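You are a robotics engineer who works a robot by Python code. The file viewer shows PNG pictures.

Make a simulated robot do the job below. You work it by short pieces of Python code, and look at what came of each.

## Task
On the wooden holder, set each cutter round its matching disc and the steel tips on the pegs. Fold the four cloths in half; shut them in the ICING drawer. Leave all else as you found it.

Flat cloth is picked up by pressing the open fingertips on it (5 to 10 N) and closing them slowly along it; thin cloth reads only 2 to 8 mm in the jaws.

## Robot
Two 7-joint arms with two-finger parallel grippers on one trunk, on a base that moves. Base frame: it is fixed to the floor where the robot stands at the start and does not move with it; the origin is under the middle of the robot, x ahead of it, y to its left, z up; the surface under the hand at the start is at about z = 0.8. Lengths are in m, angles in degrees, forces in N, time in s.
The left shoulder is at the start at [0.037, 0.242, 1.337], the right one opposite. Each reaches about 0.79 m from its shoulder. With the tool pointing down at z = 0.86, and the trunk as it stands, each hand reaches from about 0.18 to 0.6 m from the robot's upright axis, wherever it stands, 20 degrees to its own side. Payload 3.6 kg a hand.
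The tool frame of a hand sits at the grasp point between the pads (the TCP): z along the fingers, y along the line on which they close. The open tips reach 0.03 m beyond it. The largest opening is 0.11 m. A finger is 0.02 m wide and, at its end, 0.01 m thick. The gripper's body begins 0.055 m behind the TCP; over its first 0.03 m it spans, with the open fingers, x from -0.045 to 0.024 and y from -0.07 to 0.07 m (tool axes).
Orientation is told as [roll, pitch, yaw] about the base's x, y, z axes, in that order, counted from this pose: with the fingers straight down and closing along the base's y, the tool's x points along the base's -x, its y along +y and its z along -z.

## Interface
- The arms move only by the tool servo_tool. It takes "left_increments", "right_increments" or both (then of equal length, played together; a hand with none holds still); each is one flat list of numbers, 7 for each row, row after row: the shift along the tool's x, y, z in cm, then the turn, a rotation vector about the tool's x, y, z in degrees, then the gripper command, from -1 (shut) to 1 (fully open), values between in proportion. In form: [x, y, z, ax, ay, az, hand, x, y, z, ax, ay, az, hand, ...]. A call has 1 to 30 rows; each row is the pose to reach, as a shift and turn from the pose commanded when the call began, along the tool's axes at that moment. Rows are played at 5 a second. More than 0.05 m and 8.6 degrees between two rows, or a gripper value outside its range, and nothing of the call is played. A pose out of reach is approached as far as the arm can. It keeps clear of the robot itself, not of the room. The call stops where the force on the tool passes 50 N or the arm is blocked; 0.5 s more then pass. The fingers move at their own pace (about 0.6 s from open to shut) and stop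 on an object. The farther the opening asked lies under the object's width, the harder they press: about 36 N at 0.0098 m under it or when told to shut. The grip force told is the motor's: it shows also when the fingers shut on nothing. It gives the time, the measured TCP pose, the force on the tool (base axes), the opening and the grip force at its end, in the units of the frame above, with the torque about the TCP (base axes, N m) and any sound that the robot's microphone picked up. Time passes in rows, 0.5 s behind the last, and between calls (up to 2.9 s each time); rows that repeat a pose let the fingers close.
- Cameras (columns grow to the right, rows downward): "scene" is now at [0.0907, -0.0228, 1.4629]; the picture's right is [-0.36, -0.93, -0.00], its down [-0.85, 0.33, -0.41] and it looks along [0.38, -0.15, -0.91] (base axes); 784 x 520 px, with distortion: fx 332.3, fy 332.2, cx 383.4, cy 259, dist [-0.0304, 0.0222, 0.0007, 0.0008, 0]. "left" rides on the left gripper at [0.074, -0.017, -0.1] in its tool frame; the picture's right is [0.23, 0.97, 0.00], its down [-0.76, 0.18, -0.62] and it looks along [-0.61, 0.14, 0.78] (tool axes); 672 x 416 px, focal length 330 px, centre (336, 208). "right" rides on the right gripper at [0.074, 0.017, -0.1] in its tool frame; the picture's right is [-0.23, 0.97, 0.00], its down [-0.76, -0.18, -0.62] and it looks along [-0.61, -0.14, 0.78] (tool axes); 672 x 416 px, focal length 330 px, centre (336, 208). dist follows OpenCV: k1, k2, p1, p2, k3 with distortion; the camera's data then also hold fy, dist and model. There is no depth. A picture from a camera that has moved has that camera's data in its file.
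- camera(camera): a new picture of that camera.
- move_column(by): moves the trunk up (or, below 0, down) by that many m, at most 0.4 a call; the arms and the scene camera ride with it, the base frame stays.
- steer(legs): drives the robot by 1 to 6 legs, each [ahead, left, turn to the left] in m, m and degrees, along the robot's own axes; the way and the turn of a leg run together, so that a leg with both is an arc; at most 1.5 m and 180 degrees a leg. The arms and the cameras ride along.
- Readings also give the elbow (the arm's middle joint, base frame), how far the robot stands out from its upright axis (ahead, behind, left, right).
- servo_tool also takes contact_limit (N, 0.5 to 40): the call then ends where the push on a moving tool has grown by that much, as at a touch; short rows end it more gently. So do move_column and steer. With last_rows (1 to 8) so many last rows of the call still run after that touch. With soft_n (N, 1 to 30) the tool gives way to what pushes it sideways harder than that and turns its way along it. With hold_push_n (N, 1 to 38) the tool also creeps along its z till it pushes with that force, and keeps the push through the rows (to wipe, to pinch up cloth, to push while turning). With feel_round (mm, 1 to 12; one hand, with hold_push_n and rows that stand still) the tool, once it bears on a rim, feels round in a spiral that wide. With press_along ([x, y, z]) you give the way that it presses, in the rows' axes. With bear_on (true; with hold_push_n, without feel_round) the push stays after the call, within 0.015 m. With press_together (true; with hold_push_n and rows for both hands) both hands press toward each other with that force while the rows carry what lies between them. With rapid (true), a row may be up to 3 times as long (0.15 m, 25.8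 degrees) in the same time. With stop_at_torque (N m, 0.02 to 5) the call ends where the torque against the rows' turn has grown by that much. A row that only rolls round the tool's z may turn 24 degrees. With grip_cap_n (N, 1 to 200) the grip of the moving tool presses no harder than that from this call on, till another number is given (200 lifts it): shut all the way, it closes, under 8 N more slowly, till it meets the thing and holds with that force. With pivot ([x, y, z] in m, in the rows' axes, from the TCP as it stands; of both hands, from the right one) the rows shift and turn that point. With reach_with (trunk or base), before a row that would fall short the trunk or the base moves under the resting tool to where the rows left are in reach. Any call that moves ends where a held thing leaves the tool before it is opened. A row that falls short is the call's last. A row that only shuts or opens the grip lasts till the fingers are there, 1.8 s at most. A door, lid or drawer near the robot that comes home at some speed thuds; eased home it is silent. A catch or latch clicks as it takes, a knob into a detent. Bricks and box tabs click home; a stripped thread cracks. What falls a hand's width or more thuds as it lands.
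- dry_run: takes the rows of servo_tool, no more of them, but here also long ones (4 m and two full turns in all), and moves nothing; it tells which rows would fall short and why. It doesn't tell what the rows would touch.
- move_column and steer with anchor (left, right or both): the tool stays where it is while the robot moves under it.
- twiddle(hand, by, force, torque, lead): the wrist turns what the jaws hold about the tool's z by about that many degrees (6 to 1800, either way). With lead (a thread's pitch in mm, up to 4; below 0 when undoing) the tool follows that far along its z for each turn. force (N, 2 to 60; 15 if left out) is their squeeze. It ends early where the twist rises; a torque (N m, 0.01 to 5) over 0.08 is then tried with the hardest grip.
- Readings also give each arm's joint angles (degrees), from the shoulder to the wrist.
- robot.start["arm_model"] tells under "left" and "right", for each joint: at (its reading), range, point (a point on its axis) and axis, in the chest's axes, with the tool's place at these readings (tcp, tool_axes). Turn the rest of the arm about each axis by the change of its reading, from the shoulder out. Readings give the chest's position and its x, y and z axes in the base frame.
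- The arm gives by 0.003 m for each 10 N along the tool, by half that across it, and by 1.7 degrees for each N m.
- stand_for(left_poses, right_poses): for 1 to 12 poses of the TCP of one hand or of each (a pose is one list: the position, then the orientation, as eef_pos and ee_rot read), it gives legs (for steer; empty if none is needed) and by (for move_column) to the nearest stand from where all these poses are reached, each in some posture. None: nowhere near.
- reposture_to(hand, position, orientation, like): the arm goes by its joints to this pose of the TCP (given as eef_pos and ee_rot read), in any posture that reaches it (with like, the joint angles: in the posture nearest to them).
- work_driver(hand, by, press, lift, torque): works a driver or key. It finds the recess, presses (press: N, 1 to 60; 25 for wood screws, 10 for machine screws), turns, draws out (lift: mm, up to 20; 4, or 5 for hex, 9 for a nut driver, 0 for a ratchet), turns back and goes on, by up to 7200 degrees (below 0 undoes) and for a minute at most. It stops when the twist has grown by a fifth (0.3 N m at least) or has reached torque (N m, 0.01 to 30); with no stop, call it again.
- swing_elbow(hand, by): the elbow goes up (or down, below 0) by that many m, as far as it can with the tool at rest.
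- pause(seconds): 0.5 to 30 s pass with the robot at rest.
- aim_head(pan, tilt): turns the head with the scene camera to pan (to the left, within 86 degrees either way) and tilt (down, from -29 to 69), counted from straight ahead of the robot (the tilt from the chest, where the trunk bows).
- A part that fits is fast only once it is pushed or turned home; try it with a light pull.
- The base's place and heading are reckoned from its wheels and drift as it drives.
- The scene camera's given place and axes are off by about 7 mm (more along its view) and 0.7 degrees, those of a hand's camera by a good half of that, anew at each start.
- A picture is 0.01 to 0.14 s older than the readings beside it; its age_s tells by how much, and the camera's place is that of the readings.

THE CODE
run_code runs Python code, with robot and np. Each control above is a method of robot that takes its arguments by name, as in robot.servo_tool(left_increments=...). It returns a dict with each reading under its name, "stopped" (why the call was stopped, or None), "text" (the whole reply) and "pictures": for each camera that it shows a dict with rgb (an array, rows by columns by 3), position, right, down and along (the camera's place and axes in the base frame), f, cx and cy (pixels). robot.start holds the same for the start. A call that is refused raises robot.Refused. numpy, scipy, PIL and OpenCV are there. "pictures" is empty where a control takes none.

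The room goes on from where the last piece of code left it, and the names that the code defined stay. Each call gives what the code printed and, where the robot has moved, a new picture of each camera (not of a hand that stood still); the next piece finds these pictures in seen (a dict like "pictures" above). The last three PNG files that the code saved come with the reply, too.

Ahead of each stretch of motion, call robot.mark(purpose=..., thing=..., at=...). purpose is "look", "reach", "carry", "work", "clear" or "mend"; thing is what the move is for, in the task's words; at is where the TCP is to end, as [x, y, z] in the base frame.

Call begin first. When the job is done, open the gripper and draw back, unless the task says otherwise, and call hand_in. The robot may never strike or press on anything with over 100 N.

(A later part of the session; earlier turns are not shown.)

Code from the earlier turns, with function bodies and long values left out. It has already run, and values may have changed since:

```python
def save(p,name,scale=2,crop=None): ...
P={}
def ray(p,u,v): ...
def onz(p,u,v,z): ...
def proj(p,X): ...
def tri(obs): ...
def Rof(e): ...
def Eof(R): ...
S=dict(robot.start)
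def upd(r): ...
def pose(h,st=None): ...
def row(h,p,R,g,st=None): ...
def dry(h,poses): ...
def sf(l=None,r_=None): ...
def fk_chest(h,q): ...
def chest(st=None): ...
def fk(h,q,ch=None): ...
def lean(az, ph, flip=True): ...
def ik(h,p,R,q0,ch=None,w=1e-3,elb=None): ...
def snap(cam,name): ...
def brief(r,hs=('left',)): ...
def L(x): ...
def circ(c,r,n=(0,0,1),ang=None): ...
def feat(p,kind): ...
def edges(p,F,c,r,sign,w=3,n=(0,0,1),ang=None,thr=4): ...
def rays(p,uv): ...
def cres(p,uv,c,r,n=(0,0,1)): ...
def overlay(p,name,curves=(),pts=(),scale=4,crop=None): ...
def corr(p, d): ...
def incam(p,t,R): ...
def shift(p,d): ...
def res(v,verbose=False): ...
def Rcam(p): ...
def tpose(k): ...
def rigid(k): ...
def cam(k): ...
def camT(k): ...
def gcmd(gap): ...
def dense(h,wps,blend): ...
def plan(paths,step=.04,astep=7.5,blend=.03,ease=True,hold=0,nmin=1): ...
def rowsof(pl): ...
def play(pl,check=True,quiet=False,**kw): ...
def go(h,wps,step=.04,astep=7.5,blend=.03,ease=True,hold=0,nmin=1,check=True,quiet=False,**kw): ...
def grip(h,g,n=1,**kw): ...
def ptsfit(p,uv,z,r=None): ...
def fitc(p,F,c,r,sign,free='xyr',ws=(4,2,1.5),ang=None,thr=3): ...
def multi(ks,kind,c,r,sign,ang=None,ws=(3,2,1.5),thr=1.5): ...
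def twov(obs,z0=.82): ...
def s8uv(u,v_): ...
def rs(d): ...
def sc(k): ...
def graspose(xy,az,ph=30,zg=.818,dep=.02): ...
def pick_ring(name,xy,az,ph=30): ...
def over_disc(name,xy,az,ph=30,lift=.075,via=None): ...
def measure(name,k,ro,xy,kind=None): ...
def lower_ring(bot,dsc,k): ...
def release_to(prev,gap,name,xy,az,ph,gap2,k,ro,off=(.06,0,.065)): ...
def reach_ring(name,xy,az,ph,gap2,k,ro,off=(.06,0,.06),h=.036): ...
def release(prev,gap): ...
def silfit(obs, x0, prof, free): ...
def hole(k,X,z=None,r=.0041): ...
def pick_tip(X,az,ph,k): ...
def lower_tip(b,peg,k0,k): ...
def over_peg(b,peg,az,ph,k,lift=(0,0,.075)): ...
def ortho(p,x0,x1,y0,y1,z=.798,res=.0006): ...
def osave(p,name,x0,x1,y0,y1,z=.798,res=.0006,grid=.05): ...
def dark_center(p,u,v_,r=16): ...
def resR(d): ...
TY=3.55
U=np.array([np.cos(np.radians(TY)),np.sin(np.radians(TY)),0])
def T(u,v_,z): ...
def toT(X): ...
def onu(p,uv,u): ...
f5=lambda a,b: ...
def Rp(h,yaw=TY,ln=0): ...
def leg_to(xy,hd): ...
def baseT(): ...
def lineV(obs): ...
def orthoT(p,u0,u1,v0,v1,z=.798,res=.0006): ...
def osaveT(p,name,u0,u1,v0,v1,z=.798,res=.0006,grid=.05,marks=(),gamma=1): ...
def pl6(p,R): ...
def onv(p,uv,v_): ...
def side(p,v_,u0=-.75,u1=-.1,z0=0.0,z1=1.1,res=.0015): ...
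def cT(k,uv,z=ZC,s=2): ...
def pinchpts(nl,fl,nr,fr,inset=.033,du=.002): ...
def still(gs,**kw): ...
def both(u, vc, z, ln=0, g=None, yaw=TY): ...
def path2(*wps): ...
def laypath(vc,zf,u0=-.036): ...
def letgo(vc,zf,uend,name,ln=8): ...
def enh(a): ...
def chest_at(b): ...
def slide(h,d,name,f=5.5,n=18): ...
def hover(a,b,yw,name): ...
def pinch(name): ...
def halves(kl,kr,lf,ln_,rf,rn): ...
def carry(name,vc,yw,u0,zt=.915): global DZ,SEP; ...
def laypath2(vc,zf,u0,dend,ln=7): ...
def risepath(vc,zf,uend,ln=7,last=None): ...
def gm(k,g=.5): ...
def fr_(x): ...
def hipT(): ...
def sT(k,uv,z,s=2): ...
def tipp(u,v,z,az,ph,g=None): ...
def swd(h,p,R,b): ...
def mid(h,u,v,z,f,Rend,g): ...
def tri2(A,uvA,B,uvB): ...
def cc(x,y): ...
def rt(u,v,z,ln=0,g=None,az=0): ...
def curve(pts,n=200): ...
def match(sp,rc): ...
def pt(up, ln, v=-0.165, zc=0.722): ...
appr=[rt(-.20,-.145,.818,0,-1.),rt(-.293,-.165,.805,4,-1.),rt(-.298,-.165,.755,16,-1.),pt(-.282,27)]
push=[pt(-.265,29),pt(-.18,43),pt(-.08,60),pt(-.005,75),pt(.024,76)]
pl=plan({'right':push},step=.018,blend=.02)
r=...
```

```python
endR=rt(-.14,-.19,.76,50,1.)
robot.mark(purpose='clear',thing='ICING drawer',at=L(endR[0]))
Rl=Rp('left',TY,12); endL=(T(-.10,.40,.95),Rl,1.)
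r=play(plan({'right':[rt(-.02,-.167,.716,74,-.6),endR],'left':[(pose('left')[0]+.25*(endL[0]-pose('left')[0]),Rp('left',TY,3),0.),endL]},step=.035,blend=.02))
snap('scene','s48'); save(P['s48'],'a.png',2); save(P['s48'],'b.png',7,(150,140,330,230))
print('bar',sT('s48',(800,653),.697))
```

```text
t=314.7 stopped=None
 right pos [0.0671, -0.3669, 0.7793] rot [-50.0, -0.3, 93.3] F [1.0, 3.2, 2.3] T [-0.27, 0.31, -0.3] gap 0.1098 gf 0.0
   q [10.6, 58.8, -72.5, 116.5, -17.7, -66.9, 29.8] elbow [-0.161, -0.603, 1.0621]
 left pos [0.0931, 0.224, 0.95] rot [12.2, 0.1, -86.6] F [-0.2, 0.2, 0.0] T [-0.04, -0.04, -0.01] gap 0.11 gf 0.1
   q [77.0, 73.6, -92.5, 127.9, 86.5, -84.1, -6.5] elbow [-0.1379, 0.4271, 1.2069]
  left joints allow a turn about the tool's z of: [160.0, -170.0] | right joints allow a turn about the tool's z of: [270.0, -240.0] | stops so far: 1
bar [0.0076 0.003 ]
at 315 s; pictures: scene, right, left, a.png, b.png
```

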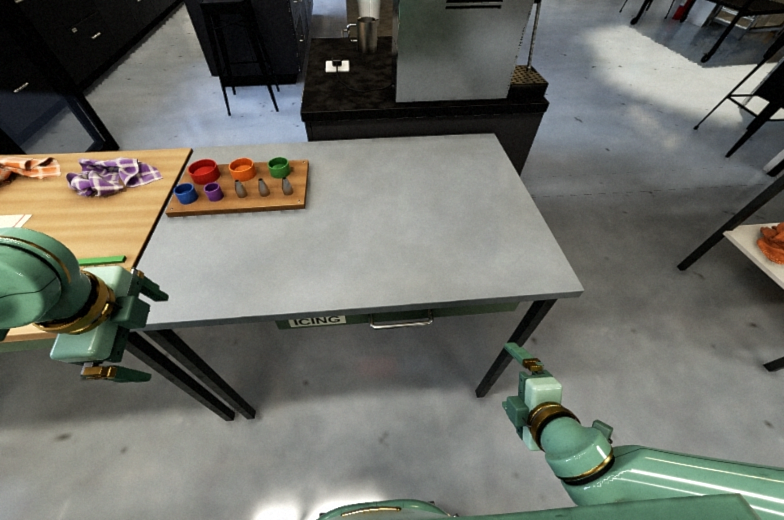

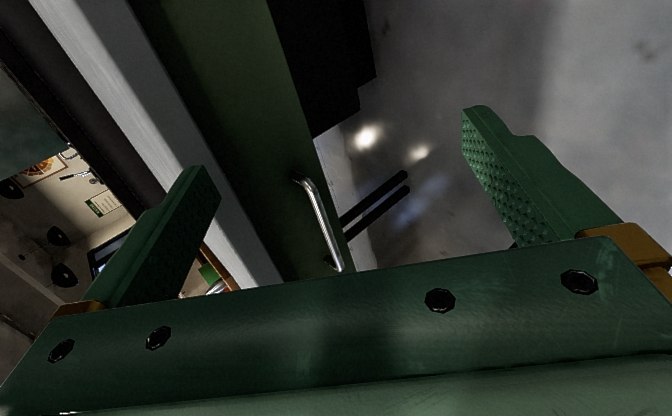

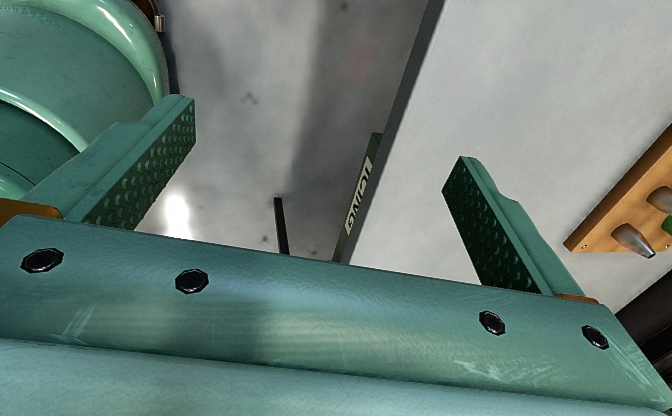

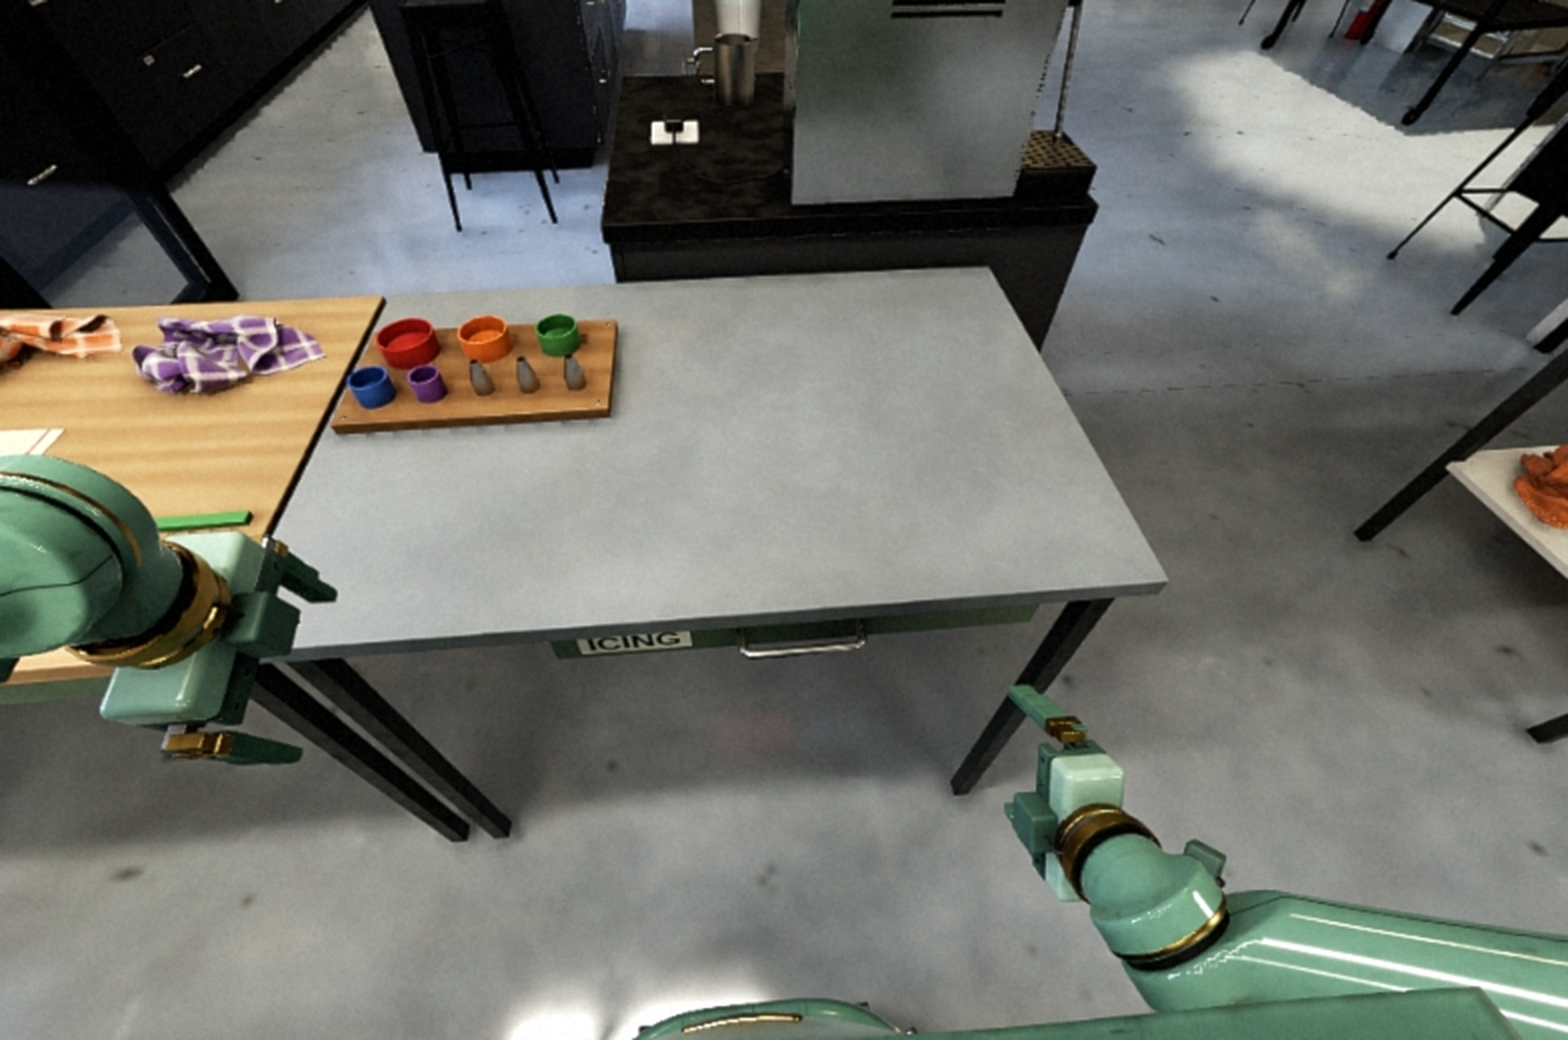

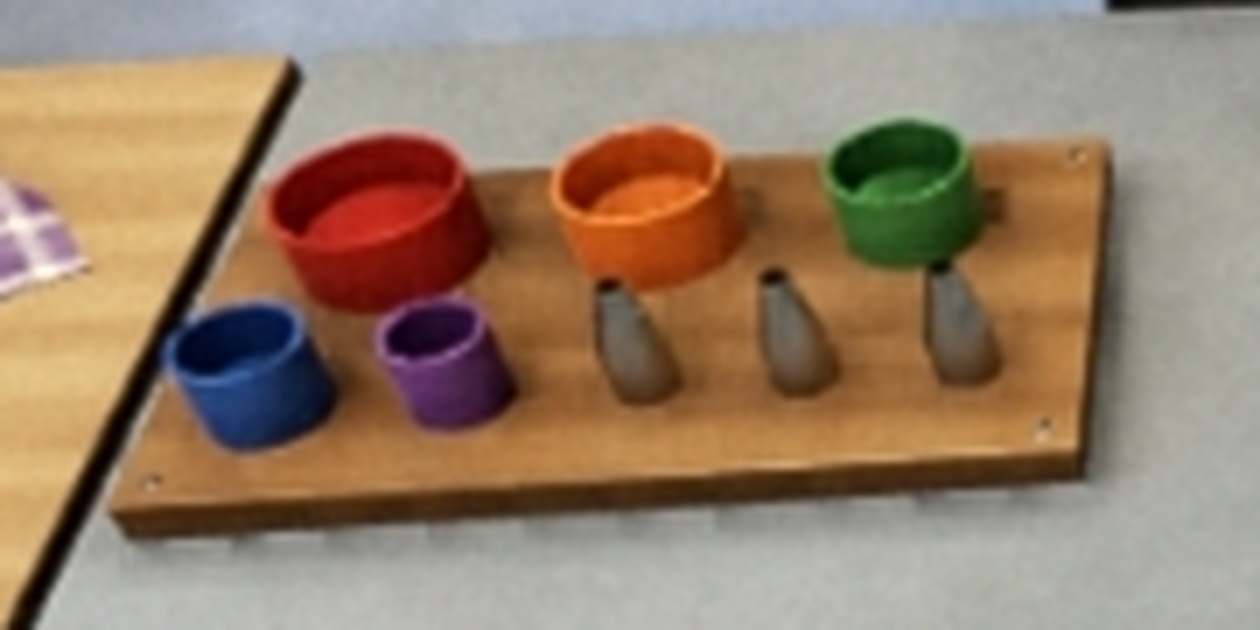

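Request:
hand_in()

```text
Handed in.
```

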